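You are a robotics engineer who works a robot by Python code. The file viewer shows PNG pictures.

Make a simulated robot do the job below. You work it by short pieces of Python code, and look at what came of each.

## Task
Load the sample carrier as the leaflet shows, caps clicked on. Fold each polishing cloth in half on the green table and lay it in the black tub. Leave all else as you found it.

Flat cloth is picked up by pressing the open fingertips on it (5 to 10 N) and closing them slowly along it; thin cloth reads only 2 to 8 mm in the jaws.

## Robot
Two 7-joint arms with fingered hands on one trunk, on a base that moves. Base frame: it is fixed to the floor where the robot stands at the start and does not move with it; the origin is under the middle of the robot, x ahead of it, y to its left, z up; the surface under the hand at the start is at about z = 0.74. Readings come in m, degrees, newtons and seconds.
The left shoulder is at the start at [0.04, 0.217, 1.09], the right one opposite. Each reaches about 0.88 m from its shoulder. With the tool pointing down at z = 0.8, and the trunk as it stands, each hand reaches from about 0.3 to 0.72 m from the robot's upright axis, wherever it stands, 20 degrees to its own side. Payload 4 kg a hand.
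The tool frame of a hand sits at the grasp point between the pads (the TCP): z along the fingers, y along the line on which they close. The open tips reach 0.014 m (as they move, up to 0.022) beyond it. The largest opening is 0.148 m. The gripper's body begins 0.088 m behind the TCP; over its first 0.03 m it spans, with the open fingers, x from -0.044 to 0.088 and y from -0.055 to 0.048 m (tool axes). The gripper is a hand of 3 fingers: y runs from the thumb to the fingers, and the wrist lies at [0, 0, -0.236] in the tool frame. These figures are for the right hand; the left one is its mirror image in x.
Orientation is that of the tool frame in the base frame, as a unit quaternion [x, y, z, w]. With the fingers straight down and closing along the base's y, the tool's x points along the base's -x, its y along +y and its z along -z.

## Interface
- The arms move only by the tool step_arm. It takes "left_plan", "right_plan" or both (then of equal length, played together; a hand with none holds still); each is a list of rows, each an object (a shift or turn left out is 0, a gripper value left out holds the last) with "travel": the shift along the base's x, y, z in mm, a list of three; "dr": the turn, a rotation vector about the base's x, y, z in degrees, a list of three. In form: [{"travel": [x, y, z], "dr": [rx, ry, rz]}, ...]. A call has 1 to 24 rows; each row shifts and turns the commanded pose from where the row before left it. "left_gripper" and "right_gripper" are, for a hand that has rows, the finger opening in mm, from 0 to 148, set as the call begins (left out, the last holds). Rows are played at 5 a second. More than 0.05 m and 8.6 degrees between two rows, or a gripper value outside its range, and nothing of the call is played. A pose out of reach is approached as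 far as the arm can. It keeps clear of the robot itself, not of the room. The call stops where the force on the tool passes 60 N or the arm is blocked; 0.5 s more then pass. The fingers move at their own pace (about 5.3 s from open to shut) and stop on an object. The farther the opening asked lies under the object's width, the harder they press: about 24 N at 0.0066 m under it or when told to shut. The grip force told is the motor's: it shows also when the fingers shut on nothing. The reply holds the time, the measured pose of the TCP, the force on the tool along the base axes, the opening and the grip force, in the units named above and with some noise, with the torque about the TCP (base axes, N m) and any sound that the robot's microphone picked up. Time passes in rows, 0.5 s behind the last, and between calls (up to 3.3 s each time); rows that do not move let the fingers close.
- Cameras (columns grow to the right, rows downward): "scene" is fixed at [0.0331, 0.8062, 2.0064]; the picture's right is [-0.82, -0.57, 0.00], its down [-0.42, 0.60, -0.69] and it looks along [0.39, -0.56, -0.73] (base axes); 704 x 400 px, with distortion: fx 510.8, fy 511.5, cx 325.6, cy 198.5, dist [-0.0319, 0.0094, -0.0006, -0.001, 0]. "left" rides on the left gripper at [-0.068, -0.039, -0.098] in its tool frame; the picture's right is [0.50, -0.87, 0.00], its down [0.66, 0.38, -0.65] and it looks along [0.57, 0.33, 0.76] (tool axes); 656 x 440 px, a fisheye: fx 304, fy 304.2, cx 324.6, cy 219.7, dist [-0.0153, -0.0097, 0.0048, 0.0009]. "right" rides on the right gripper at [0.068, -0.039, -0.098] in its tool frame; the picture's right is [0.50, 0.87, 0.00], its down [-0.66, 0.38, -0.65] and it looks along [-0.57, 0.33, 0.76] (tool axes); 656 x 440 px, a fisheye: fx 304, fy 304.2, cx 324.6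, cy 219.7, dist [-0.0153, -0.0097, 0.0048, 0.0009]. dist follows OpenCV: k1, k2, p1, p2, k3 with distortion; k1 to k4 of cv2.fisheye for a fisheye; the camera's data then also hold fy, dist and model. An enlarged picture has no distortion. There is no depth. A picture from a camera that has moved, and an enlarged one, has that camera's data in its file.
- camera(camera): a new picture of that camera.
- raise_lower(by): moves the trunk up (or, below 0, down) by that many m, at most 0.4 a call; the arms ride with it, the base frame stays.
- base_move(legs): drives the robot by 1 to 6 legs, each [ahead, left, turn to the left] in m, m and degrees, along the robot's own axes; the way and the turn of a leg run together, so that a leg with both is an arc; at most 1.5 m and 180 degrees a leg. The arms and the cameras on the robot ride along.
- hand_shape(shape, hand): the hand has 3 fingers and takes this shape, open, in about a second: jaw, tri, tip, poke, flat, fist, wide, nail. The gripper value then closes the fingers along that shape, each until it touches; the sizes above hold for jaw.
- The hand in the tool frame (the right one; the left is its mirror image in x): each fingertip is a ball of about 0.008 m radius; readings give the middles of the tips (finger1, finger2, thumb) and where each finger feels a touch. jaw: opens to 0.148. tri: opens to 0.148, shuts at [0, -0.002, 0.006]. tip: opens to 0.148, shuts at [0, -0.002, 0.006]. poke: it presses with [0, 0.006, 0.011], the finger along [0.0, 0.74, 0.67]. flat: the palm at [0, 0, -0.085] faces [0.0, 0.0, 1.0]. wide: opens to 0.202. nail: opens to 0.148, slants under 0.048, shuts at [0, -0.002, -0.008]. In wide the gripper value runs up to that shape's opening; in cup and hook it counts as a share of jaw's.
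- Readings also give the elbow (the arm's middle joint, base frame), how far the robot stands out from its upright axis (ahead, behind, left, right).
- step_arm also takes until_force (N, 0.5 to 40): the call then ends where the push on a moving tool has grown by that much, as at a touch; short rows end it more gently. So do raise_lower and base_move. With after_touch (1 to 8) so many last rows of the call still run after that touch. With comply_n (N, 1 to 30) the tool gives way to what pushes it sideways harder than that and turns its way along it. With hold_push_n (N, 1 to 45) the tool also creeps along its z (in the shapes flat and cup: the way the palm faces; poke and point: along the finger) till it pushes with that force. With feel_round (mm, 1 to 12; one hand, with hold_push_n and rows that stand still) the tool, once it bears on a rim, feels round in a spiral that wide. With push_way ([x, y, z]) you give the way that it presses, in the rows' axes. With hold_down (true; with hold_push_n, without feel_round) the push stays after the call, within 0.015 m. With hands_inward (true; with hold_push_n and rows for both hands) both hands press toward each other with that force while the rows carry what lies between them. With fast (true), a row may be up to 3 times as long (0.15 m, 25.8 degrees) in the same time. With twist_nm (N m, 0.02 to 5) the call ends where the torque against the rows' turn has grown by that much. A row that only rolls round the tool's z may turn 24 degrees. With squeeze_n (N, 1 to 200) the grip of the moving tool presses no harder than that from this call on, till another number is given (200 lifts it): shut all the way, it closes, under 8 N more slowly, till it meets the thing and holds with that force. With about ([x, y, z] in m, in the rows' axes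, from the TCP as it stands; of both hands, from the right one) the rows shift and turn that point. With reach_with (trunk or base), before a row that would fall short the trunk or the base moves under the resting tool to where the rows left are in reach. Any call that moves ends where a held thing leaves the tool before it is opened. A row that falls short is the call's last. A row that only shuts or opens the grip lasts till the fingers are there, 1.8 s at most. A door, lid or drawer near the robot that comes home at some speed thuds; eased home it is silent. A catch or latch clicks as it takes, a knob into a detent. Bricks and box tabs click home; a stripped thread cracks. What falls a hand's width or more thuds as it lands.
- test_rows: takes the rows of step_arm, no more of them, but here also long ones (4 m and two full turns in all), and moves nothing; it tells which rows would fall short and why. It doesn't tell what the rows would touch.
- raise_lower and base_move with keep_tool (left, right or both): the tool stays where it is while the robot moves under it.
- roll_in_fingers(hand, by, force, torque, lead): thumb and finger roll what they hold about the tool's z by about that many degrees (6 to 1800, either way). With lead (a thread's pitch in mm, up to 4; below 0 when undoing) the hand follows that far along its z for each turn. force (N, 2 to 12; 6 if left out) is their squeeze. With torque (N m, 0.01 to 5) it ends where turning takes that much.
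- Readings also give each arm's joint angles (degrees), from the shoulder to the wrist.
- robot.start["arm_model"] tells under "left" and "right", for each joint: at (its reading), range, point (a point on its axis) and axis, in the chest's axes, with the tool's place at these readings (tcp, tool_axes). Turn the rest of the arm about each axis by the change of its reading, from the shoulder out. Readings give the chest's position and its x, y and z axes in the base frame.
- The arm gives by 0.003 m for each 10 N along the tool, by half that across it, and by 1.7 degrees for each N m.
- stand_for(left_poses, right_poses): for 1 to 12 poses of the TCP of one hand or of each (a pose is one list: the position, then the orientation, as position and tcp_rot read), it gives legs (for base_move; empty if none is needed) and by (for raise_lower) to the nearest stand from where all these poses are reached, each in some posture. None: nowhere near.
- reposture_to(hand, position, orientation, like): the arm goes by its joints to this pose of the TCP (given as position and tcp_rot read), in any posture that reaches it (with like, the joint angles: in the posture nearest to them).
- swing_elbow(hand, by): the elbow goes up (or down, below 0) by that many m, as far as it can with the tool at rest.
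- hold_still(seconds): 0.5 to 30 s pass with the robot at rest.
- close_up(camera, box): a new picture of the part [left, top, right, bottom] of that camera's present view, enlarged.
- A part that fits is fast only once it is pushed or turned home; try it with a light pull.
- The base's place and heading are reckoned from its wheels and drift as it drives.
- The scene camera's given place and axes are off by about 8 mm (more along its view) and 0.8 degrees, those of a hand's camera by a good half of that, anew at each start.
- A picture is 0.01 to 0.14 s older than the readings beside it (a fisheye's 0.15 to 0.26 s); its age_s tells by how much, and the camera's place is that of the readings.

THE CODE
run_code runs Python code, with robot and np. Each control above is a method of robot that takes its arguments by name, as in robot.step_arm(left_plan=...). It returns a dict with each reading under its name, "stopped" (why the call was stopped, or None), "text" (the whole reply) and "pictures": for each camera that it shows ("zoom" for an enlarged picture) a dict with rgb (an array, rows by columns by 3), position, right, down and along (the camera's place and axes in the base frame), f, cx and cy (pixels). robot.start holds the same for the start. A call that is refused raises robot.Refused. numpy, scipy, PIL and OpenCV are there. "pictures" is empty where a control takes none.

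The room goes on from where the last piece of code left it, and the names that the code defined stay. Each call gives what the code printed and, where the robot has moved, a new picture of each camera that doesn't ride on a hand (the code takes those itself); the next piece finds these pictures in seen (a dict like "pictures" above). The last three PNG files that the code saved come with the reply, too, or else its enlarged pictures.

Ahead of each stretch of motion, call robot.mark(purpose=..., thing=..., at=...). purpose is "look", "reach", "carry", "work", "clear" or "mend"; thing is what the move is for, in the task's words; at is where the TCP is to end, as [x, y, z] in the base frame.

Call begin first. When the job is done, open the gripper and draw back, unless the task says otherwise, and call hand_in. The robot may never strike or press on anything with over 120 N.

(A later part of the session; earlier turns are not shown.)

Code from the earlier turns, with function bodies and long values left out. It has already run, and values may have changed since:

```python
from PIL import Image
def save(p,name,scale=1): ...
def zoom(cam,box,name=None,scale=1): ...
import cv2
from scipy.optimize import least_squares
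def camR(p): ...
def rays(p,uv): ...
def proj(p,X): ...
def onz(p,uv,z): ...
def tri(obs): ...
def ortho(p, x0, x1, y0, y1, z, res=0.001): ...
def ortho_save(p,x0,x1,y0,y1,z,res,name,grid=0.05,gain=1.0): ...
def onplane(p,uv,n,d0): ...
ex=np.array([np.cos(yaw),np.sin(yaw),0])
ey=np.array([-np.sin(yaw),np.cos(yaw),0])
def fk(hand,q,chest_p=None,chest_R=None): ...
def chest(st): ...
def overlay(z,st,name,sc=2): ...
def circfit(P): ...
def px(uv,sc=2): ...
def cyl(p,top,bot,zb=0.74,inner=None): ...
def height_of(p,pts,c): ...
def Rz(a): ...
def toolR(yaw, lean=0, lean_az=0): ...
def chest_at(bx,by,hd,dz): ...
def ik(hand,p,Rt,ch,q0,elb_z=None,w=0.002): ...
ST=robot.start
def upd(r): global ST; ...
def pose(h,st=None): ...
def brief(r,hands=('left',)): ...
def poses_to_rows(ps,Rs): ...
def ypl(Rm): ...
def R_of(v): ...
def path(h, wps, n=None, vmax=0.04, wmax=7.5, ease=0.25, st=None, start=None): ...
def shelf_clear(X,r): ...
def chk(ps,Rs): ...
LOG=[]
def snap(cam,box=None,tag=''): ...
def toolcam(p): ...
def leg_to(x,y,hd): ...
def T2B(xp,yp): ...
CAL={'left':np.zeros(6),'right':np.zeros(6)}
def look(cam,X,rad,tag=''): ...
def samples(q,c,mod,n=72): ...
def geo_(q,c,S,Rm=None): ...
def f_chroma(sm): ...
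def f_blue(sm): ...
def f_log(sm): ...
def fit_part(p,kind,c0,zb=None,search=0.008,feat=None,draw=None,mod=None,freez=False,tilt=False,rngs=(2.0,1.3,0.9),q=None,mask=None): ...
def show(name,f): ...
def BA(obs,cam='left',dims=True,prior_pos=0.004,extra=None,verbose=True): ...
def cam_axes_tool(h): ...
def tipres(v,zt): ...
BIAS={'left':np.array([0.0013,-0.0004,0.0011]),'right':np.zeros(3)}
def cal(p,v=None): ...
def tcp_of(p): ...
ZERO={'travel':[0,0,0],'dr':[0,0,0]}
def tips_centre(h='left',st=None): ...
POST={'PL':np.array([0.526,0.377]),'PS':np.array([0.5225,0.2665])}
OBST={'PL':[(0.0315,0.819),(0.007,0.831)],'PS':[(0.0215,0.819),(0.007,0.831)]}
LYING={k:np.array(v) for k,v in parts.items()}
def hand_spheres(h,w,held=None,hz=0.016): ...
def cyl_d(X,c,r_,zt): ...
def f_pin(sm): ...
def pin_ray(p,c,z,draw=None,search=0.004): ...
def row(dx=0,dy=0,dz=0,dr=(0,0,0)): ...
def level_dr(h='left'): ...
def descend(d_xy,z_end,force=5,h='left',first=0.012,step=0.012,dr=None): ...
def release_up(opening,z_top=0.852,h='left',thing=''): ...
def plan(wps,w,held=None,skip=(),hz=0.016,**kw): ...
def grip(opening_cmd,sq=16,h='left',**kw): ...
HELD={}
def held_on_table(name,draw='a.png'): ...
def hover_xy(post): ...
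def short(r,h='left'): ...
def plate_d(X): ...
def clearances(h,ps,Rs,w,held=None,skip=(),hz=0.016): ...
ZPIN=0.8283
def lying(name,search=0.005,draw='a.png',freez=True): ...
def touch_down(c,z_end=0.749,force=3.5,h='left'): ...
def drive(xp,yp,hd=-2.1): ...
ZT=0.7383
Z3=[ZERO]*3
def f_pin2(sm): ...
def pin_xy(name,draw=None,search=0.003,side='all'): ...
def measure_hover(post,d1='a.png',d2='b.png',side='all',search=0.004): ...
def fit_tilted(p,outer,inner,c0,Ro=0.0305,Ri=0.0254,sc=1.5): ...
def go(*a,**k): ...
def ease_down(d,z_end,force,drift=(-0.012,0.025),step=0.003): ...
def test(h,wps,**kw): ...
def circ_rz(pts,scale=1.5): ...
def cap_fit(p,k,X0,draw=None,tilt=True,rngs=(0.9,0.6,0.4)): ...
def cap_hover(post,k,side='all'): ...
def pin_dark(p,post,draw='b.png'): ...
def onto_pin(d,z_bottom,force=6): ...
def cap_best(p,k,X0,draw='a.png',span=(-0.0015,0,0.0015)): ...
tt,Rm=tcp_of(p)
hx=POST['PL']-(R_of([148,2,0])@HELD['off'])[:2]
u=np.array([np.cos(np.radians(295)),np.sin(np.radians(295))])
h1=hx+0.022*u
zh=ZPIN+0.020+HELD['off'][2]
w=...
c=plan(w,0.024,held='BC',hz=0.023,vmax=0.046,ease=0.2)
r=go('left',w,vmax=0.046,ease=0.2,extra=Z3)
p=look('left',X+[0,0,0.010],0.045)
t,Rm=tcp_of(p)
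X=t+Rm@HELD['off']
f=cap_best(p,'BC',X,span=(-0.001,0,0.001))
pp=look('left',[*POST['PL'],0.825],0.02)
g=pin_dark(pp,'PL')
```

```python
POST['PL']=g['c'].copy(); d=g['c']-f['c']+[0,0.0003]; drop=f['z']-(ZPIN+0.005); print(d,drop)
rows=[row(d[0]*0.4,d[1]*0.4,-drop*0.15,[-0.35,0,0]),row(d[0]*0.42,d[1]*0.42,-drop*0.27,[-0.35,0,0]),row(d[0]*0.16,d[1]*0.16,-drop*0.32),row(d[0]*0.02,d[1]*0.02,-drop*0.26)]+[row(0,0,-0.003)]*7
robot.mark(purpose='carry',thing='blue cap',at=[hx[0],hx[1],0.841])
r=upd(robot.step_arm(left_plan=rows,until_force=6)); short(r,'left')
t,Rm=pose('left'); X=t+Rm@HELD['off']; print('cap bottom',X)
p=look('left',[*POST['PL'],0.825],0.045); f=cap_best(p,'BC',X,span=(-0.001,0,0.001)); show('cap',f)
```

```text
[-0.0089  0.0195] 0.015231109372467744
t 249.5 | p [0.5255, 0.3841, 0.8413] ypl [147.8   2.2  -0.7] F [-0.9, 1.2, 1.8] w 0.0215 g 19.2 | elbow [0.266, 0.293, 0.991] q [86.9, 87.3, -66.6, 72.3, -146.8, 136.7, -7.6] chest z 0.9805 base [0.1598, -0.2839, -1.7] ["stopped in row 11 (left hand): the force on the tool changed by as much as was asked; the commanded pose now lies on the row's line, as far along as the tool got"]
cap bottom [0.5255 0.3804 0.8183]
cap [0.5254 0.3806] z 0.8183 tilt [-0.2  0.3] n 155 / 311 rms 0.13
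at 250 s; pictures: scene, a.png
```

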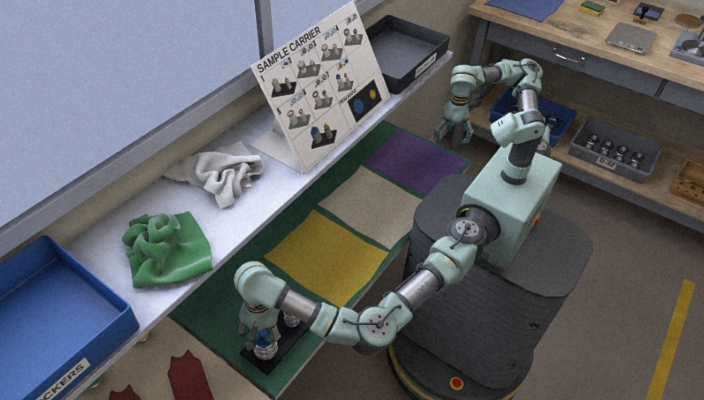

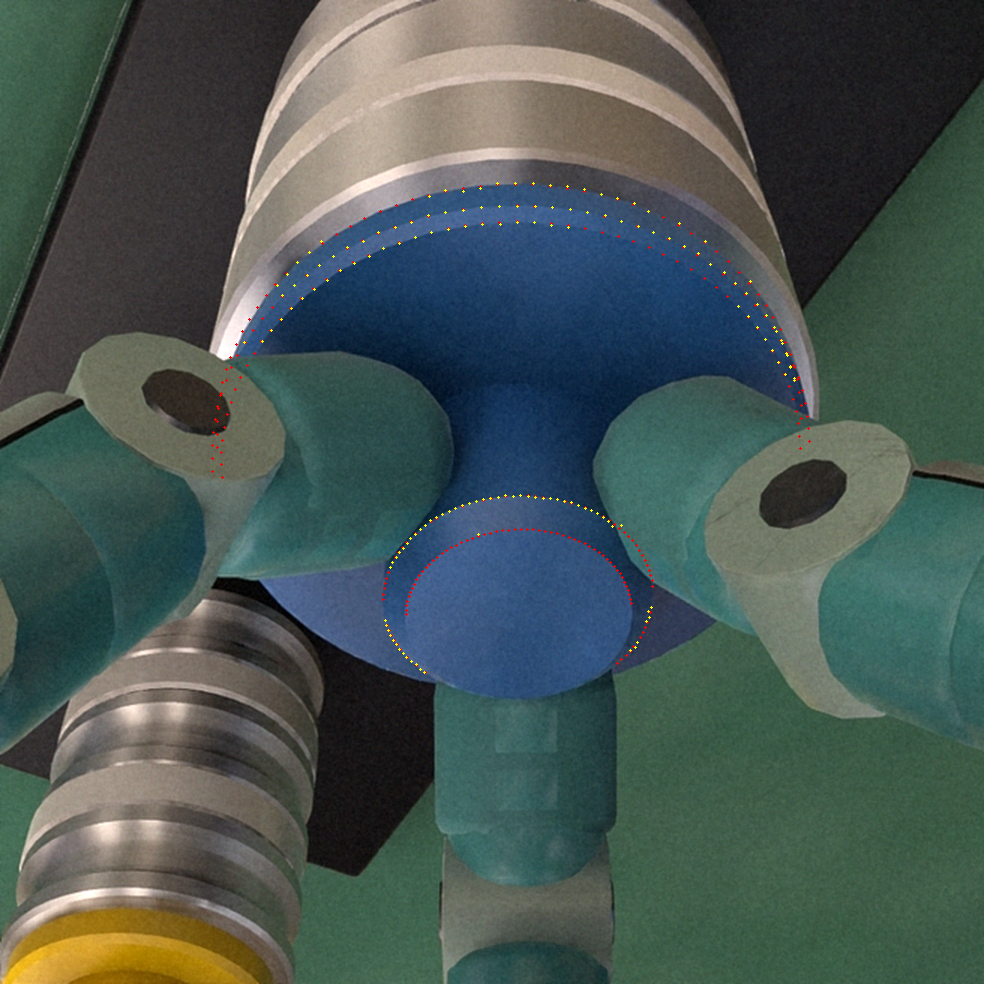

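```python
robot.mark(purpose='work',thing='blue cap',at=[0.5255,0.3841,0.838])
r=upd(robot.step_arm(left_plan=[row(0,0,-0.0015)]*8,until_force=24)); short(r,'left'); print(r['text'].splitlines()[-2:]); print(r['left_touch'])
t,Rm=pose('left'); X=t+Rm@HELD['off']; print('cap bottom',X)
p=look('left',[*POST['PL'],0.825],0.045); f=cap_best(p,'BC',X+[0,0,0.001],span=(-0.001,0,0.001)); show('cap',f)
```

```text
t 251.5 | p [0.5248, 0.3833, 0.8383] ypl [148.1   2.9  -0.3] F [-0.2, 6.5, 22.7] w 0.0226 g 19.3 | elbow [0.262, 0.293, 0.99] q [85.6, 87.9, -66.4, 73.1, -144.3, 133.7, -5.0] chest z 0.9807 base [0.1598, -0.2839, -1.7] ['heard: snap']
['chest axes: [[0.9995, -0.0329, -0.0012], [0.0329, 0.9995, 0.001], [0.0011, -0.001, 1.0]]', 'heard: snap']
[[-0.0112, 0.0059, 0.0045], [0.0101, 0.0064, 0.0042], [-0.0003, -0.0114, 0.0036]]
cap bottom [0.5251 0.3797 0.8153]
cap [0.5254 0.3808] z 0.8170 tilt [-0.4 -0.1] n 150 / 306 rms 0.13
at 251 s; pictures: scene, a.png
```

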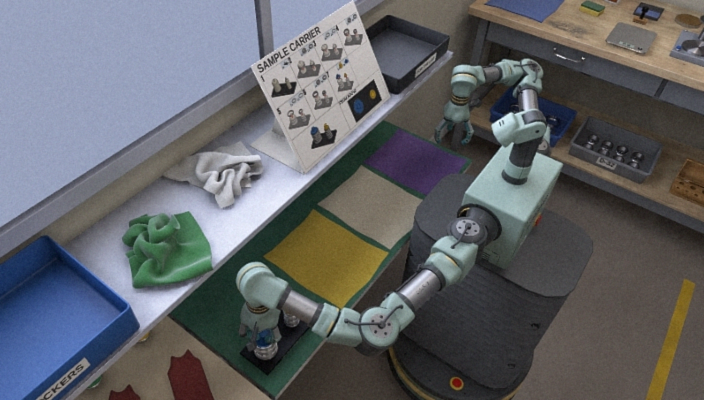

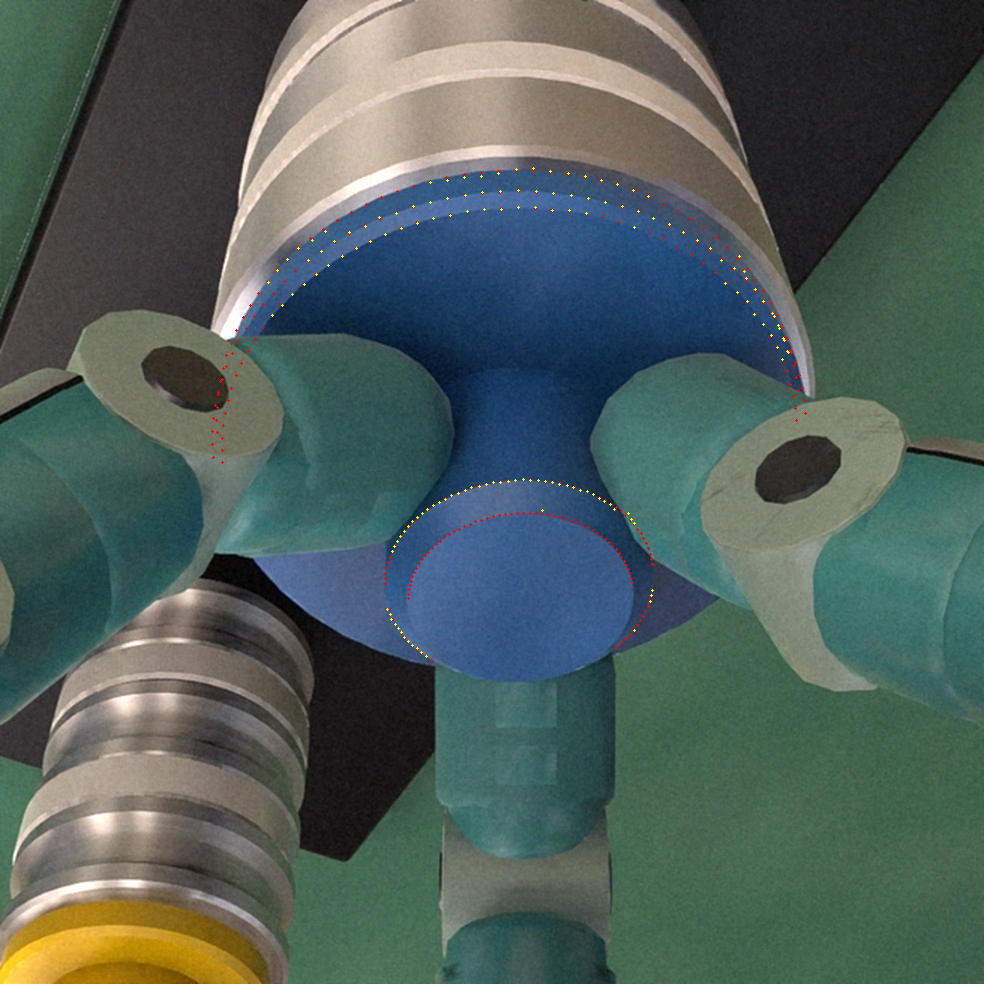

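```python
robot.mark(purpose='work',thing='blue cap',at=[0.5255,0.3841,0.841])
r=upd(robot.step_arm(left_plan=[row(0,0,0.003),row(0,0,0.0045),row(0,0,0.003),row(0,0,0.0015),row(0,0,0.0005),ZERO,ZERO,ZERO])); short(r,'left'); print(r['text'].splitlines()[-2:])
t,Rm=pose('left'); X=t+Rm@HELD['off']; print('cap bottom',X)
p=look('left',[*POST['PL'],0.825],0.045); f=cap_best(p,'BC',[0.5254,0.3808,0.817],span=(-0.001,0,0.001)); show('cap',f)
```

```text
t 253.1 | p [0.5252, 0.3837, 0.8401] ypl [148.1   2.2  -0.6] F [-1.5, 2.3, -2.0] w 0.0218 g 19.9 | elbow [0.264, 0.2929, 0.991] q [86.3, 87.5, -66.2, 72.8, -146.4, 136.3, -6.8] chest z 0.9805 base [0.1598, -0.2839, -1.7] []
['chest position: [0.1639, -0.283, 0.9805]', 'chest axes: [[0.9995, -0.0328, -0.0027], [0.0328, 0.9995, -0.0016], [0.0027, 0.0015, 1.0]]']
cap bottom [0.5253 0.38   0.8171]
cap [0.5253 0.381 ] z 0.8172 tilt [-0.4  0.4] n 147 / 305 rms 0.13
at 253 s; pictures: scene, a.png
```

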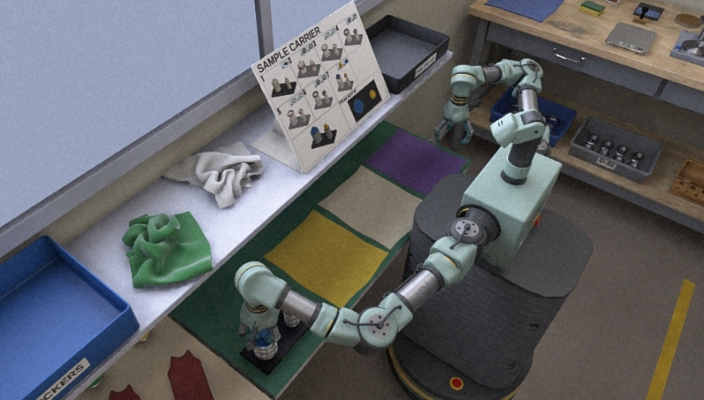

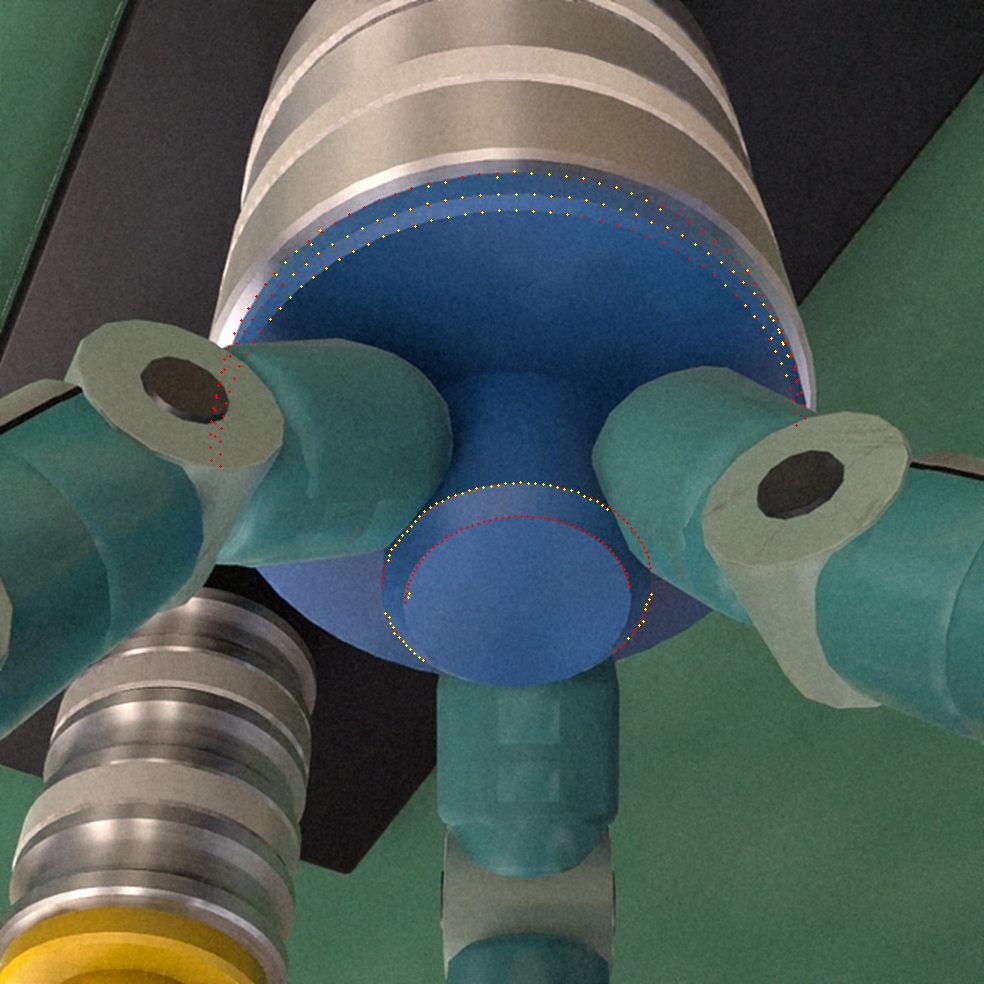

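```python
r=release_up(46,0.872,thing='blue cap'); short(r,'left')
OBST['PL']=[(0.0315,0.822),(0.0125,0.8415)]
p=snap('scene',[230,290,320,380]); save(p,'a.png',1.5)
ptub=snap('scene',[335,0,465,105]); save(ptub,'b.png',2)
plf=snap('scene',[240,0,400,180]); save(plf,'c.png',2)
print(CAL.keys(),len(LOG))
for i,l in enumerate(LOG):
    if l['cam']!='left' or l['position'][2]>0.97: print(i,l['cam'],l['tag'],np.round(l['position'],2),np.round(l['along'],2),l['rgb'].shape[:2],round(l['f']))
```

```text
t 255.1 | p [0.5261, 0.383, 0.8739] ypl [148.    2.4  -0.8] F [-0.2, 0.8, 0.2] w 0.0455 g 0.1 | elbow [0.2771, 0.29, 0.997] q [93.2, 85.3, -66.2, 70.3, -159.3, 149.3, -17.9] chest z 0.9805 base [0.1598, -0.2839, -1.7] []
dict_keys(['left', 'right']) 150
0 left  [0.29 0.3  1.05] [ 0.33 -0.57 -0.76] (440, 656) 304
1 right  [ 0.29 -0.37  1.06] [ 0.31  0.58 -0.75] (440, 656) 304
2 left  [0.29 0.3  1.05] [ 0.33 -0.57 -0.76] (656, 656) 298
3 scene  [0.03 0.81 2.01] [ 0.39 -0.56 -0.73] (397, 704) 2012
4 right  [ 0.29 -0.37  1.06] [ 0.31  0.58 -0.75] (656, 656) 297
5 scene  [0.03 0.81 2.01] [ 0.39 -0.56 -0.73] (400, 704) 511
7 right  [ 0.44 -0.45  0.95] [ 0.33  0.57 -0.75] (440, 656) 304
80 scene  [0.03 0.81 2.01] [ 0.39 -0.56 -0.73] (397, 704) 4464
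82 scene  [0.03 0.81 2.01] [ 0.39 -0.56 -0.73] (397, 704) 4464
85 right  [ 0.43 -0.98  0.95] [ 0.33  0.57 -0.75] (440, 656) 304
86 right  [ 0.43 -0.98  0.95] [ 0.33  0.57 -0.75] (656, 656) 2447
89 right  [ 0.43 -0.98  0.95] [ 0.33  0.57 -0.75] (656, 656) 562
90 right  [ 0.43 -0.98  0.95] [ 0.33  0.57 -0.75] (656, 656) 1458
96 scene  [0.03 0.81 2.01] [ 0.39 -0.56 -0.73] (397, 704) 4490
97 right  [ 0.43 -0.8   0.95] [ 0.33  0.57 -0.75] (440, 656) 304
125 scene  [0.03 0.81 2.01] [ 0.39 -0.56 -0.73] (400, 704) 511
128 scene  [0.03 0.81 2.01] [ 0.39 -0.56 -0.73] (397, 704) 5783
147 scene  [0.03 0.81 2.01] [ 0.39 -0.56 -0.73] (397, 704) 2234
148 scene  [0.03 0.81 2.01] [ 0.39 -0.56 -0.73] (397, 704) 1911
149 scene  [0.03 0.81 2.01] [ 0.39 -0.56 -0.73] (397, 704) 1122
at 255 s; pictures: scene, a.png, b.png, c.png
```

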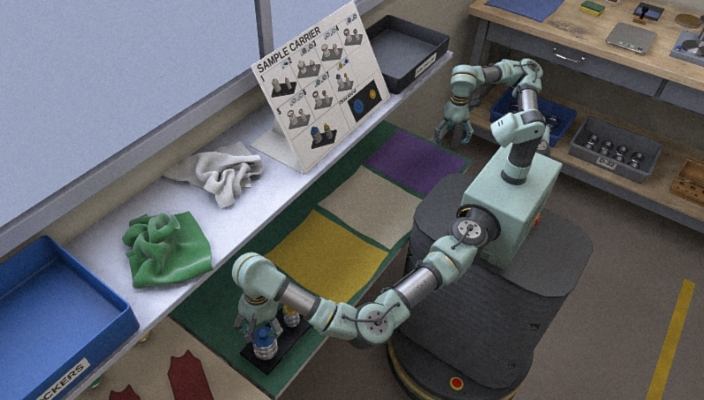

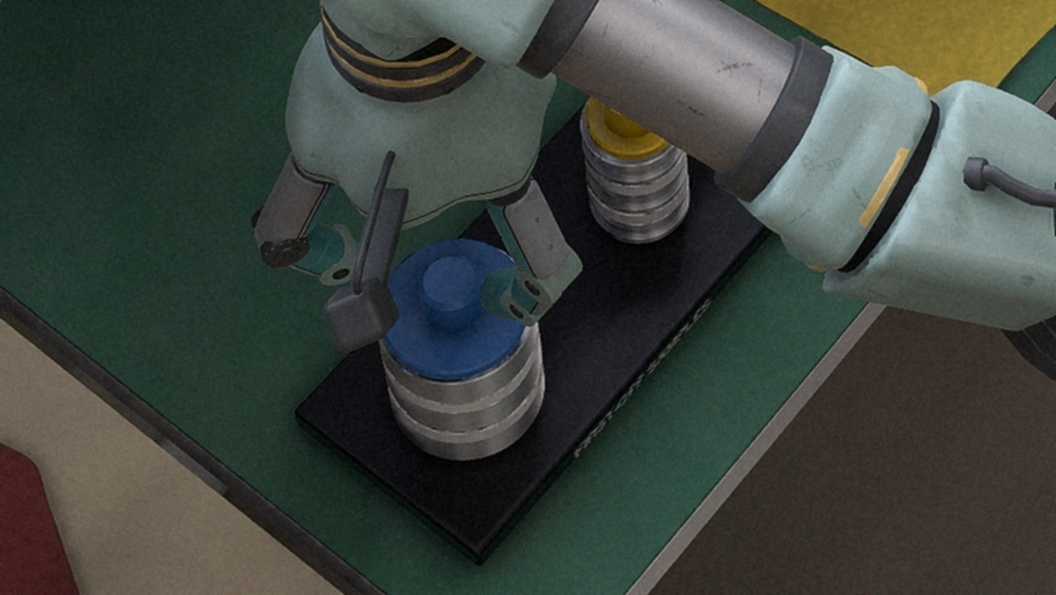

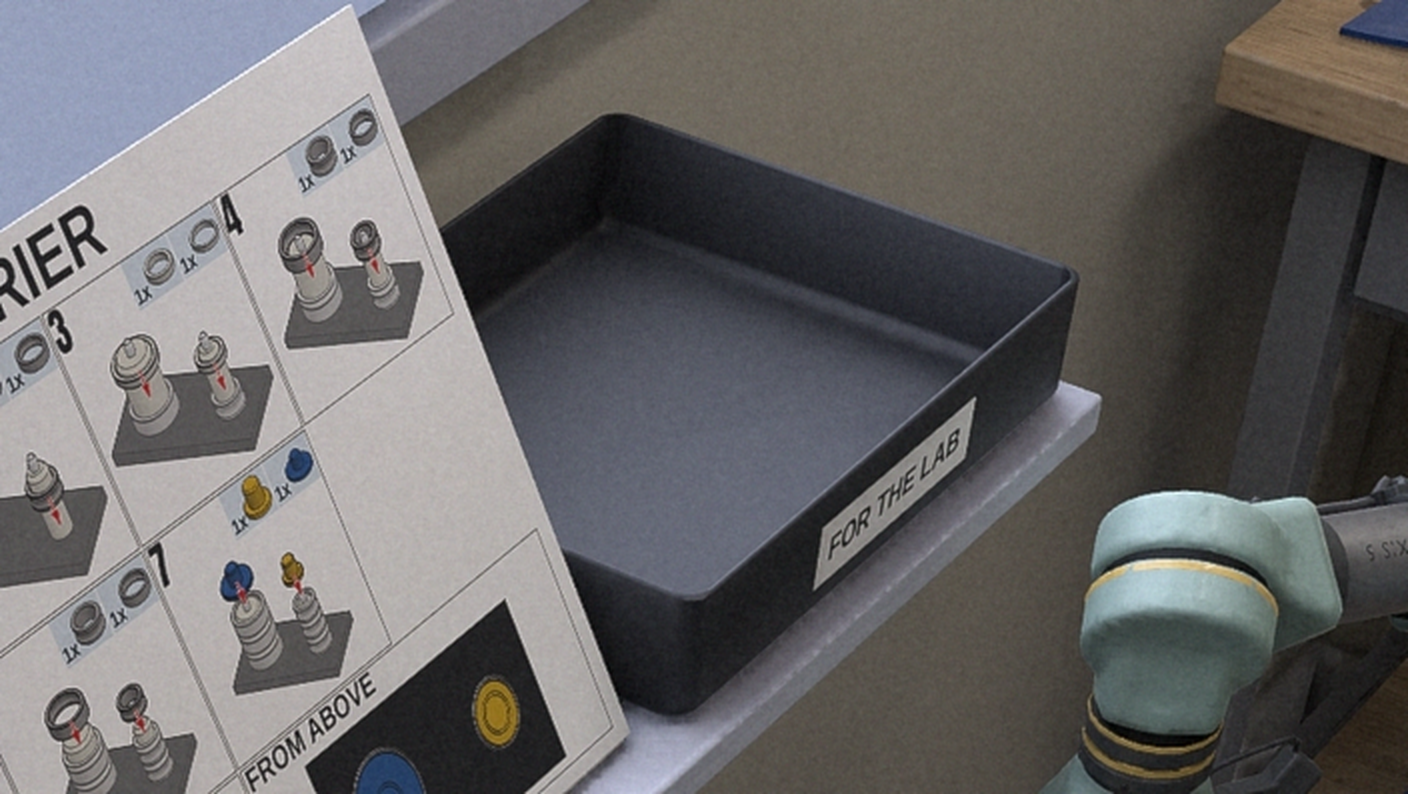

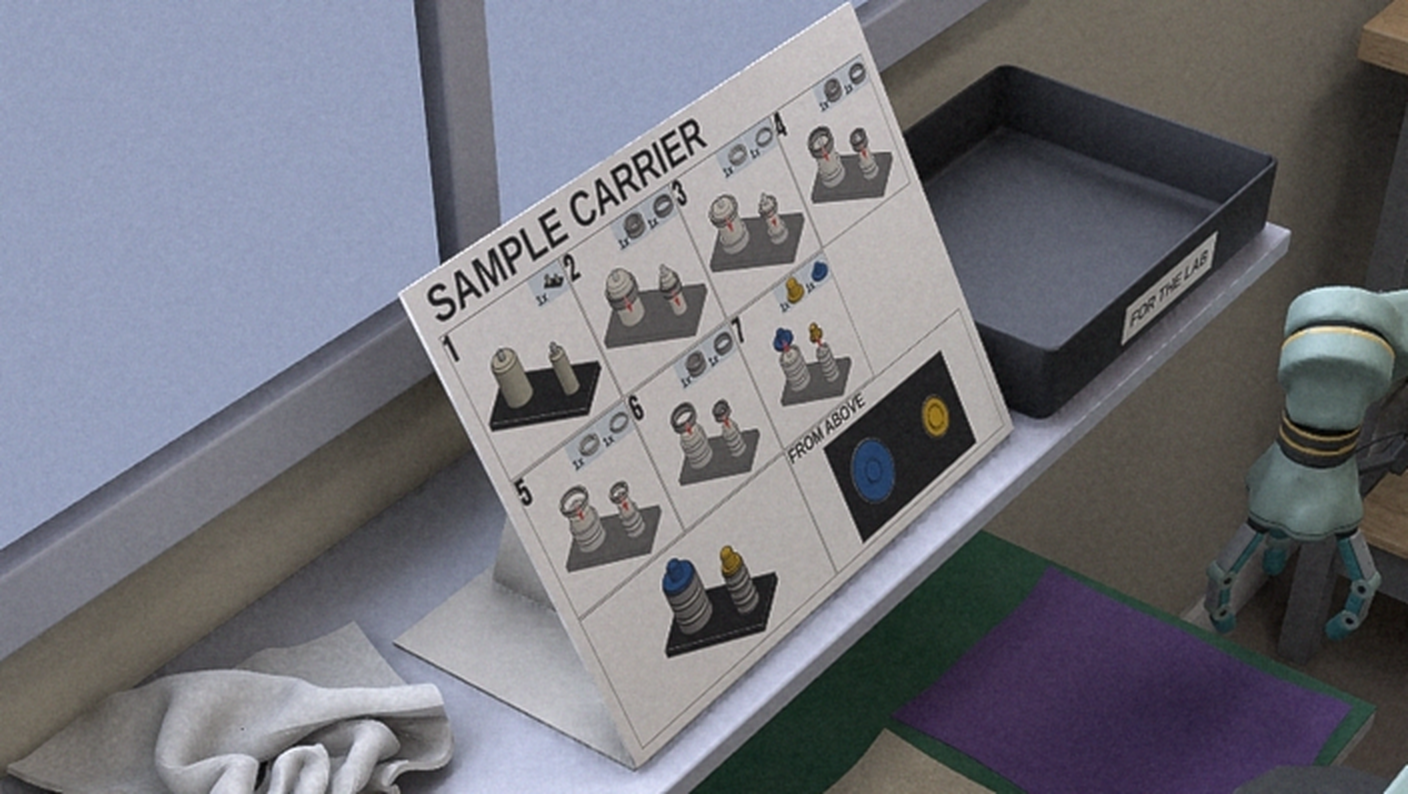

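```python
print(CAL)
pr=snap('scene',[425,105,485,160]); t,Rm=pose('right'); tipsR=t+np.array(ST['right_fingertips'])@Rm.T
im=np.clip(np.asarray(pr['rgb'])*1.5,0,255).astype(np.uint8).copy(); im=cv2.resize(im,None,fx=2,fy=2,interpolation=cv2.INTER_CUBIC)
for u in proj(pr,tipsR): cv2.circle(im,tuple(np.round((u+.5)*2-.5).astype(int).tolist()),int(0.008*pr['f']/np.linalg.norm(t-pr['position'])*2),(255,0,0),1); print((u+.5)*2-.5)
Image.fromarray(im).save('a.png')
pc=LOG[147]; print(proj(pc,[[0.5254,0.3807,0.841],[0.522,0.2735,0.841]])*1.5)
pcl=snap('scene',[255,105,485,320]); save(pcl,'b.png',2)
```

```text
{'left': array([-0.0052, -0.0021, -0.0019, -0.0018, -0.0013, -0.0013]), 'right': array([0., 0., 0., 0., 0., 0.])}
[809.6842 516.2316]
[448.7504 494.5996]
[603.5629 310.3878]
[[446.3958 291.5439]
 [625.6524  96.2475]]
at 255 s; pictures: a.png, b.png
```

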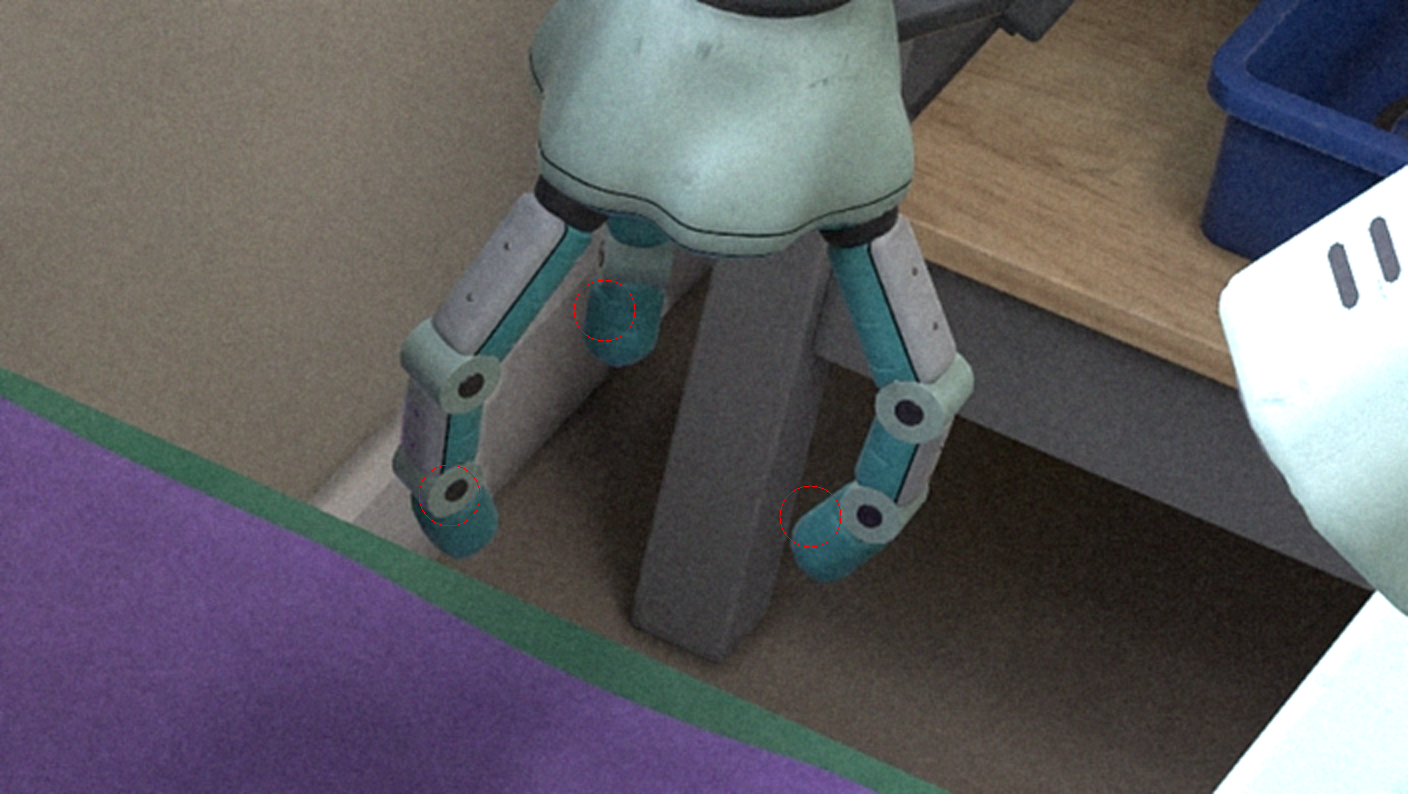

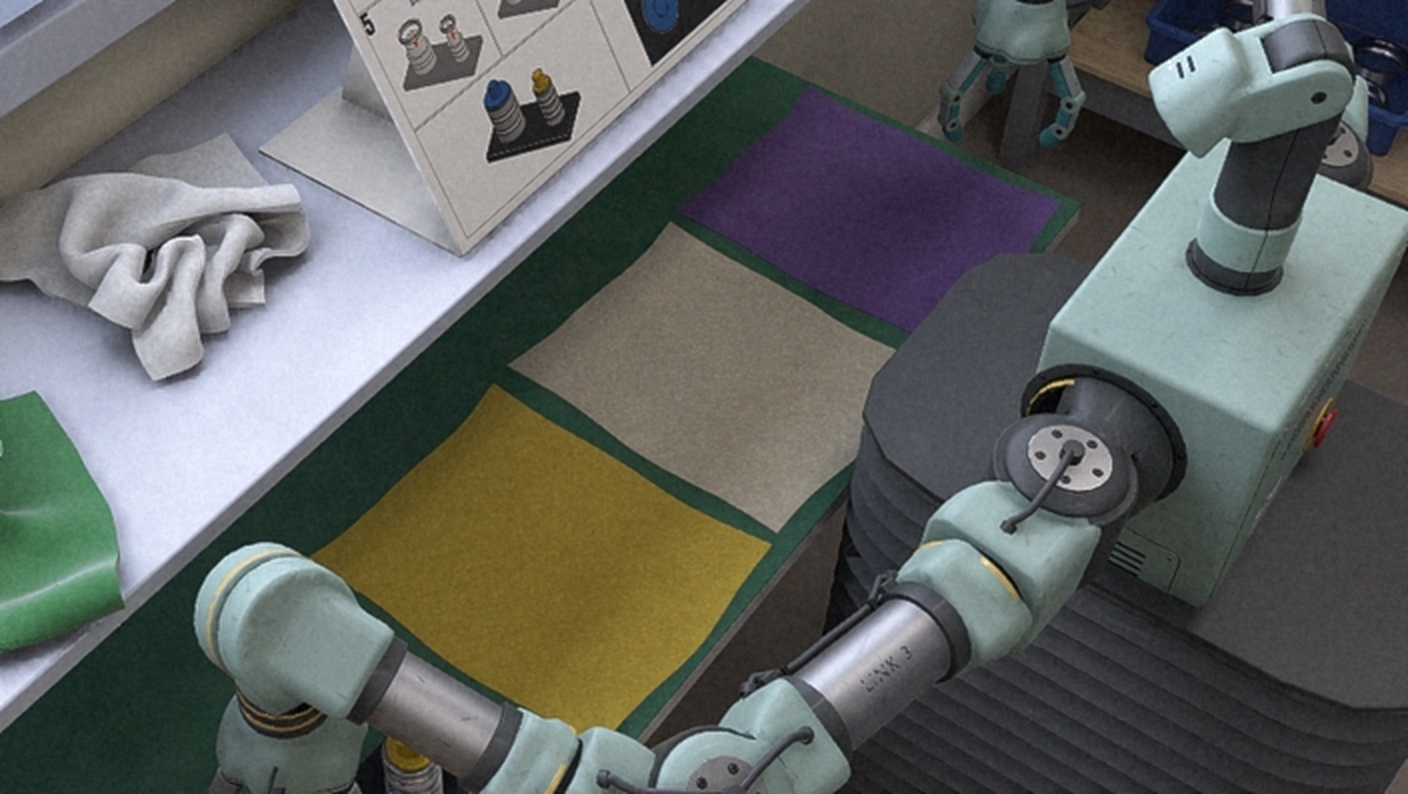

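```python
BIAS['scene']=np.zeros(3); CAL['scene']=np.zeros(6)
obs=[(pr,px((825,548)),tipsR[0]),(pr,px((463,524)),tipsR[1]),(pr,px((620,335)),tipsR[2]),(LOG[147],px((449,283),1.5),[0.5254,0.3807,0.8405]),(LOG[128],np.array([342.,173.]),[0.7612,0.2008,0.7623])]
def res(v):
    out=[]
    for p_,uv,X in obs:
        q=cal(p_,v); D=np.linalg.norm(np.array(X)-q['position']); out+=list((proj(q,[X])[0]-uv)/q['f']*D/0.0015)
    return np.r_[out,v[:3]/0.012,v[3:]/0.009]
s=least_squares(res,np.zeros(6),x_scale=0.01); print(s.x,s.fun.round(1)); CAL['scene']=s.x
tf=lambda X: np.c_[np.atleast_2d(X)@ex,np.atleast_2d(X)@ey,np.atleast_2d(X)[:,2]].round(4)
q=cal(ptub)
print('shelf corner top',tf(onz(q,px([(1100,397)]),1.107)),'shelf edge',tf(onz(q,px([(680,778),(900,570)]),1.107)))
print('tub near-left bottom',tf(onz(q,px([(678,715)]),1.107)),'near-right bottom',tf(onz(q,px([(1059,383)]),1.107)))
for zr in (1.16,1.17,1.18): print(zr,'rim NL,NR,FR',tf(onz(q,px([(695,602),(1082,272),(612,110)]),zr)).tolist())
q2=cal(plf)
print('leaflet foot L,R',tf(onz(q2,px([(637,766),(1014,432)]),1.108)))
ortho_save(cal(pcl),0.38,0.80,-0.70,0.2,ZT+0.002,0.0007,'a.png',gain=1.3);
```

```text
[ 0.0008 -0.0002 -0.0113 -0.0033  0.0008 -0.0092] [-0.2 -0.4  0.3 -0.6  0.2  0.6  0.  -0.1 -0.4  0.5  0.1 -0.  -0.9 -0.4  0.1 -1. ]
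shelf corner top [[ 0.595  -0.6687  1.107 ]] shelf edge [[ 0.5904 -0.3083  1.107 ]
 [ 0.5958 -0.4915  1.107 ]]
tub near-left bottom [[ 0.6138 -0.3441  1.107 ]] near-right bottom [[ 0.6152 -0.6679  1.107 ]]
1.16 rim NL,NR,FR [[0.6134, -0.3451, 1.16], [0.616, -0.6706, 1.16], [0.8602, -0.6675, 1.16]]
1.17 rim NL,NR,FR [[0.6062, -0.3315, 1.17], [0.6088, -0.6532, 1.17], [0.8501, -0.6501, 1.17]]
1.18 rim NL,NR,FR [[0.599, -0.3179, 1.18], [0.6016, -0.6357, 1.18], [0.84, -0.6327, 1.18]]
leaflet foot L,R [[ 0.6141  0.0968  1.108 ]
 [ 0.6198 -0.317   1.108 ]]
at 255 s; pictures: a.png
```

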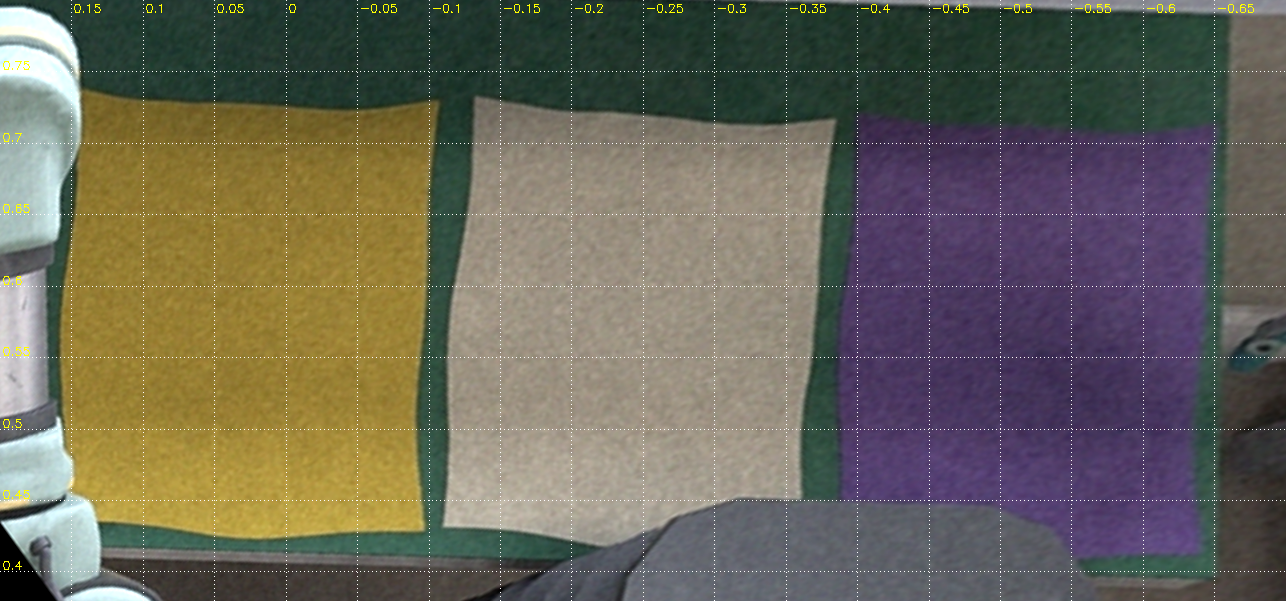

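```python
for zs in (1.107,1.125):
    F=onz(q2,px([(637,766),(1014,432)]),zs)
    TL=onplane(q2,px([(401,293)]),ey,F[0]@ey); TR=onplane(q2,px([(849,3)]),ey,F[1]@ey)
    print(zs,'feet',tf(F).tolist(),'top',tf(TL).tolist(),tf(TR).tolist())
save(LOG[0],'a.png',2); save(LOG[1],'b.png',2)
p=snap('left'); save(p,'c.png',2)
```

```text
1.107 feet [[0.6148, 0.096, 1.107], [0.6204, -0.3182, 1.107]] top [[0.7682, 0.096, 1.3617]] [[0.7738, -0.3182, 1.3643]]
1.125 feet [[0.6026, 0.1103, 1.125], [0.6082, -0.2957, 1.125]] top [[0.753, 0.1103, 1.3747]] [[0.7584, -0.2957, 1.3772]]
at 255 s; pictures: a.png, b.png, c.png
```

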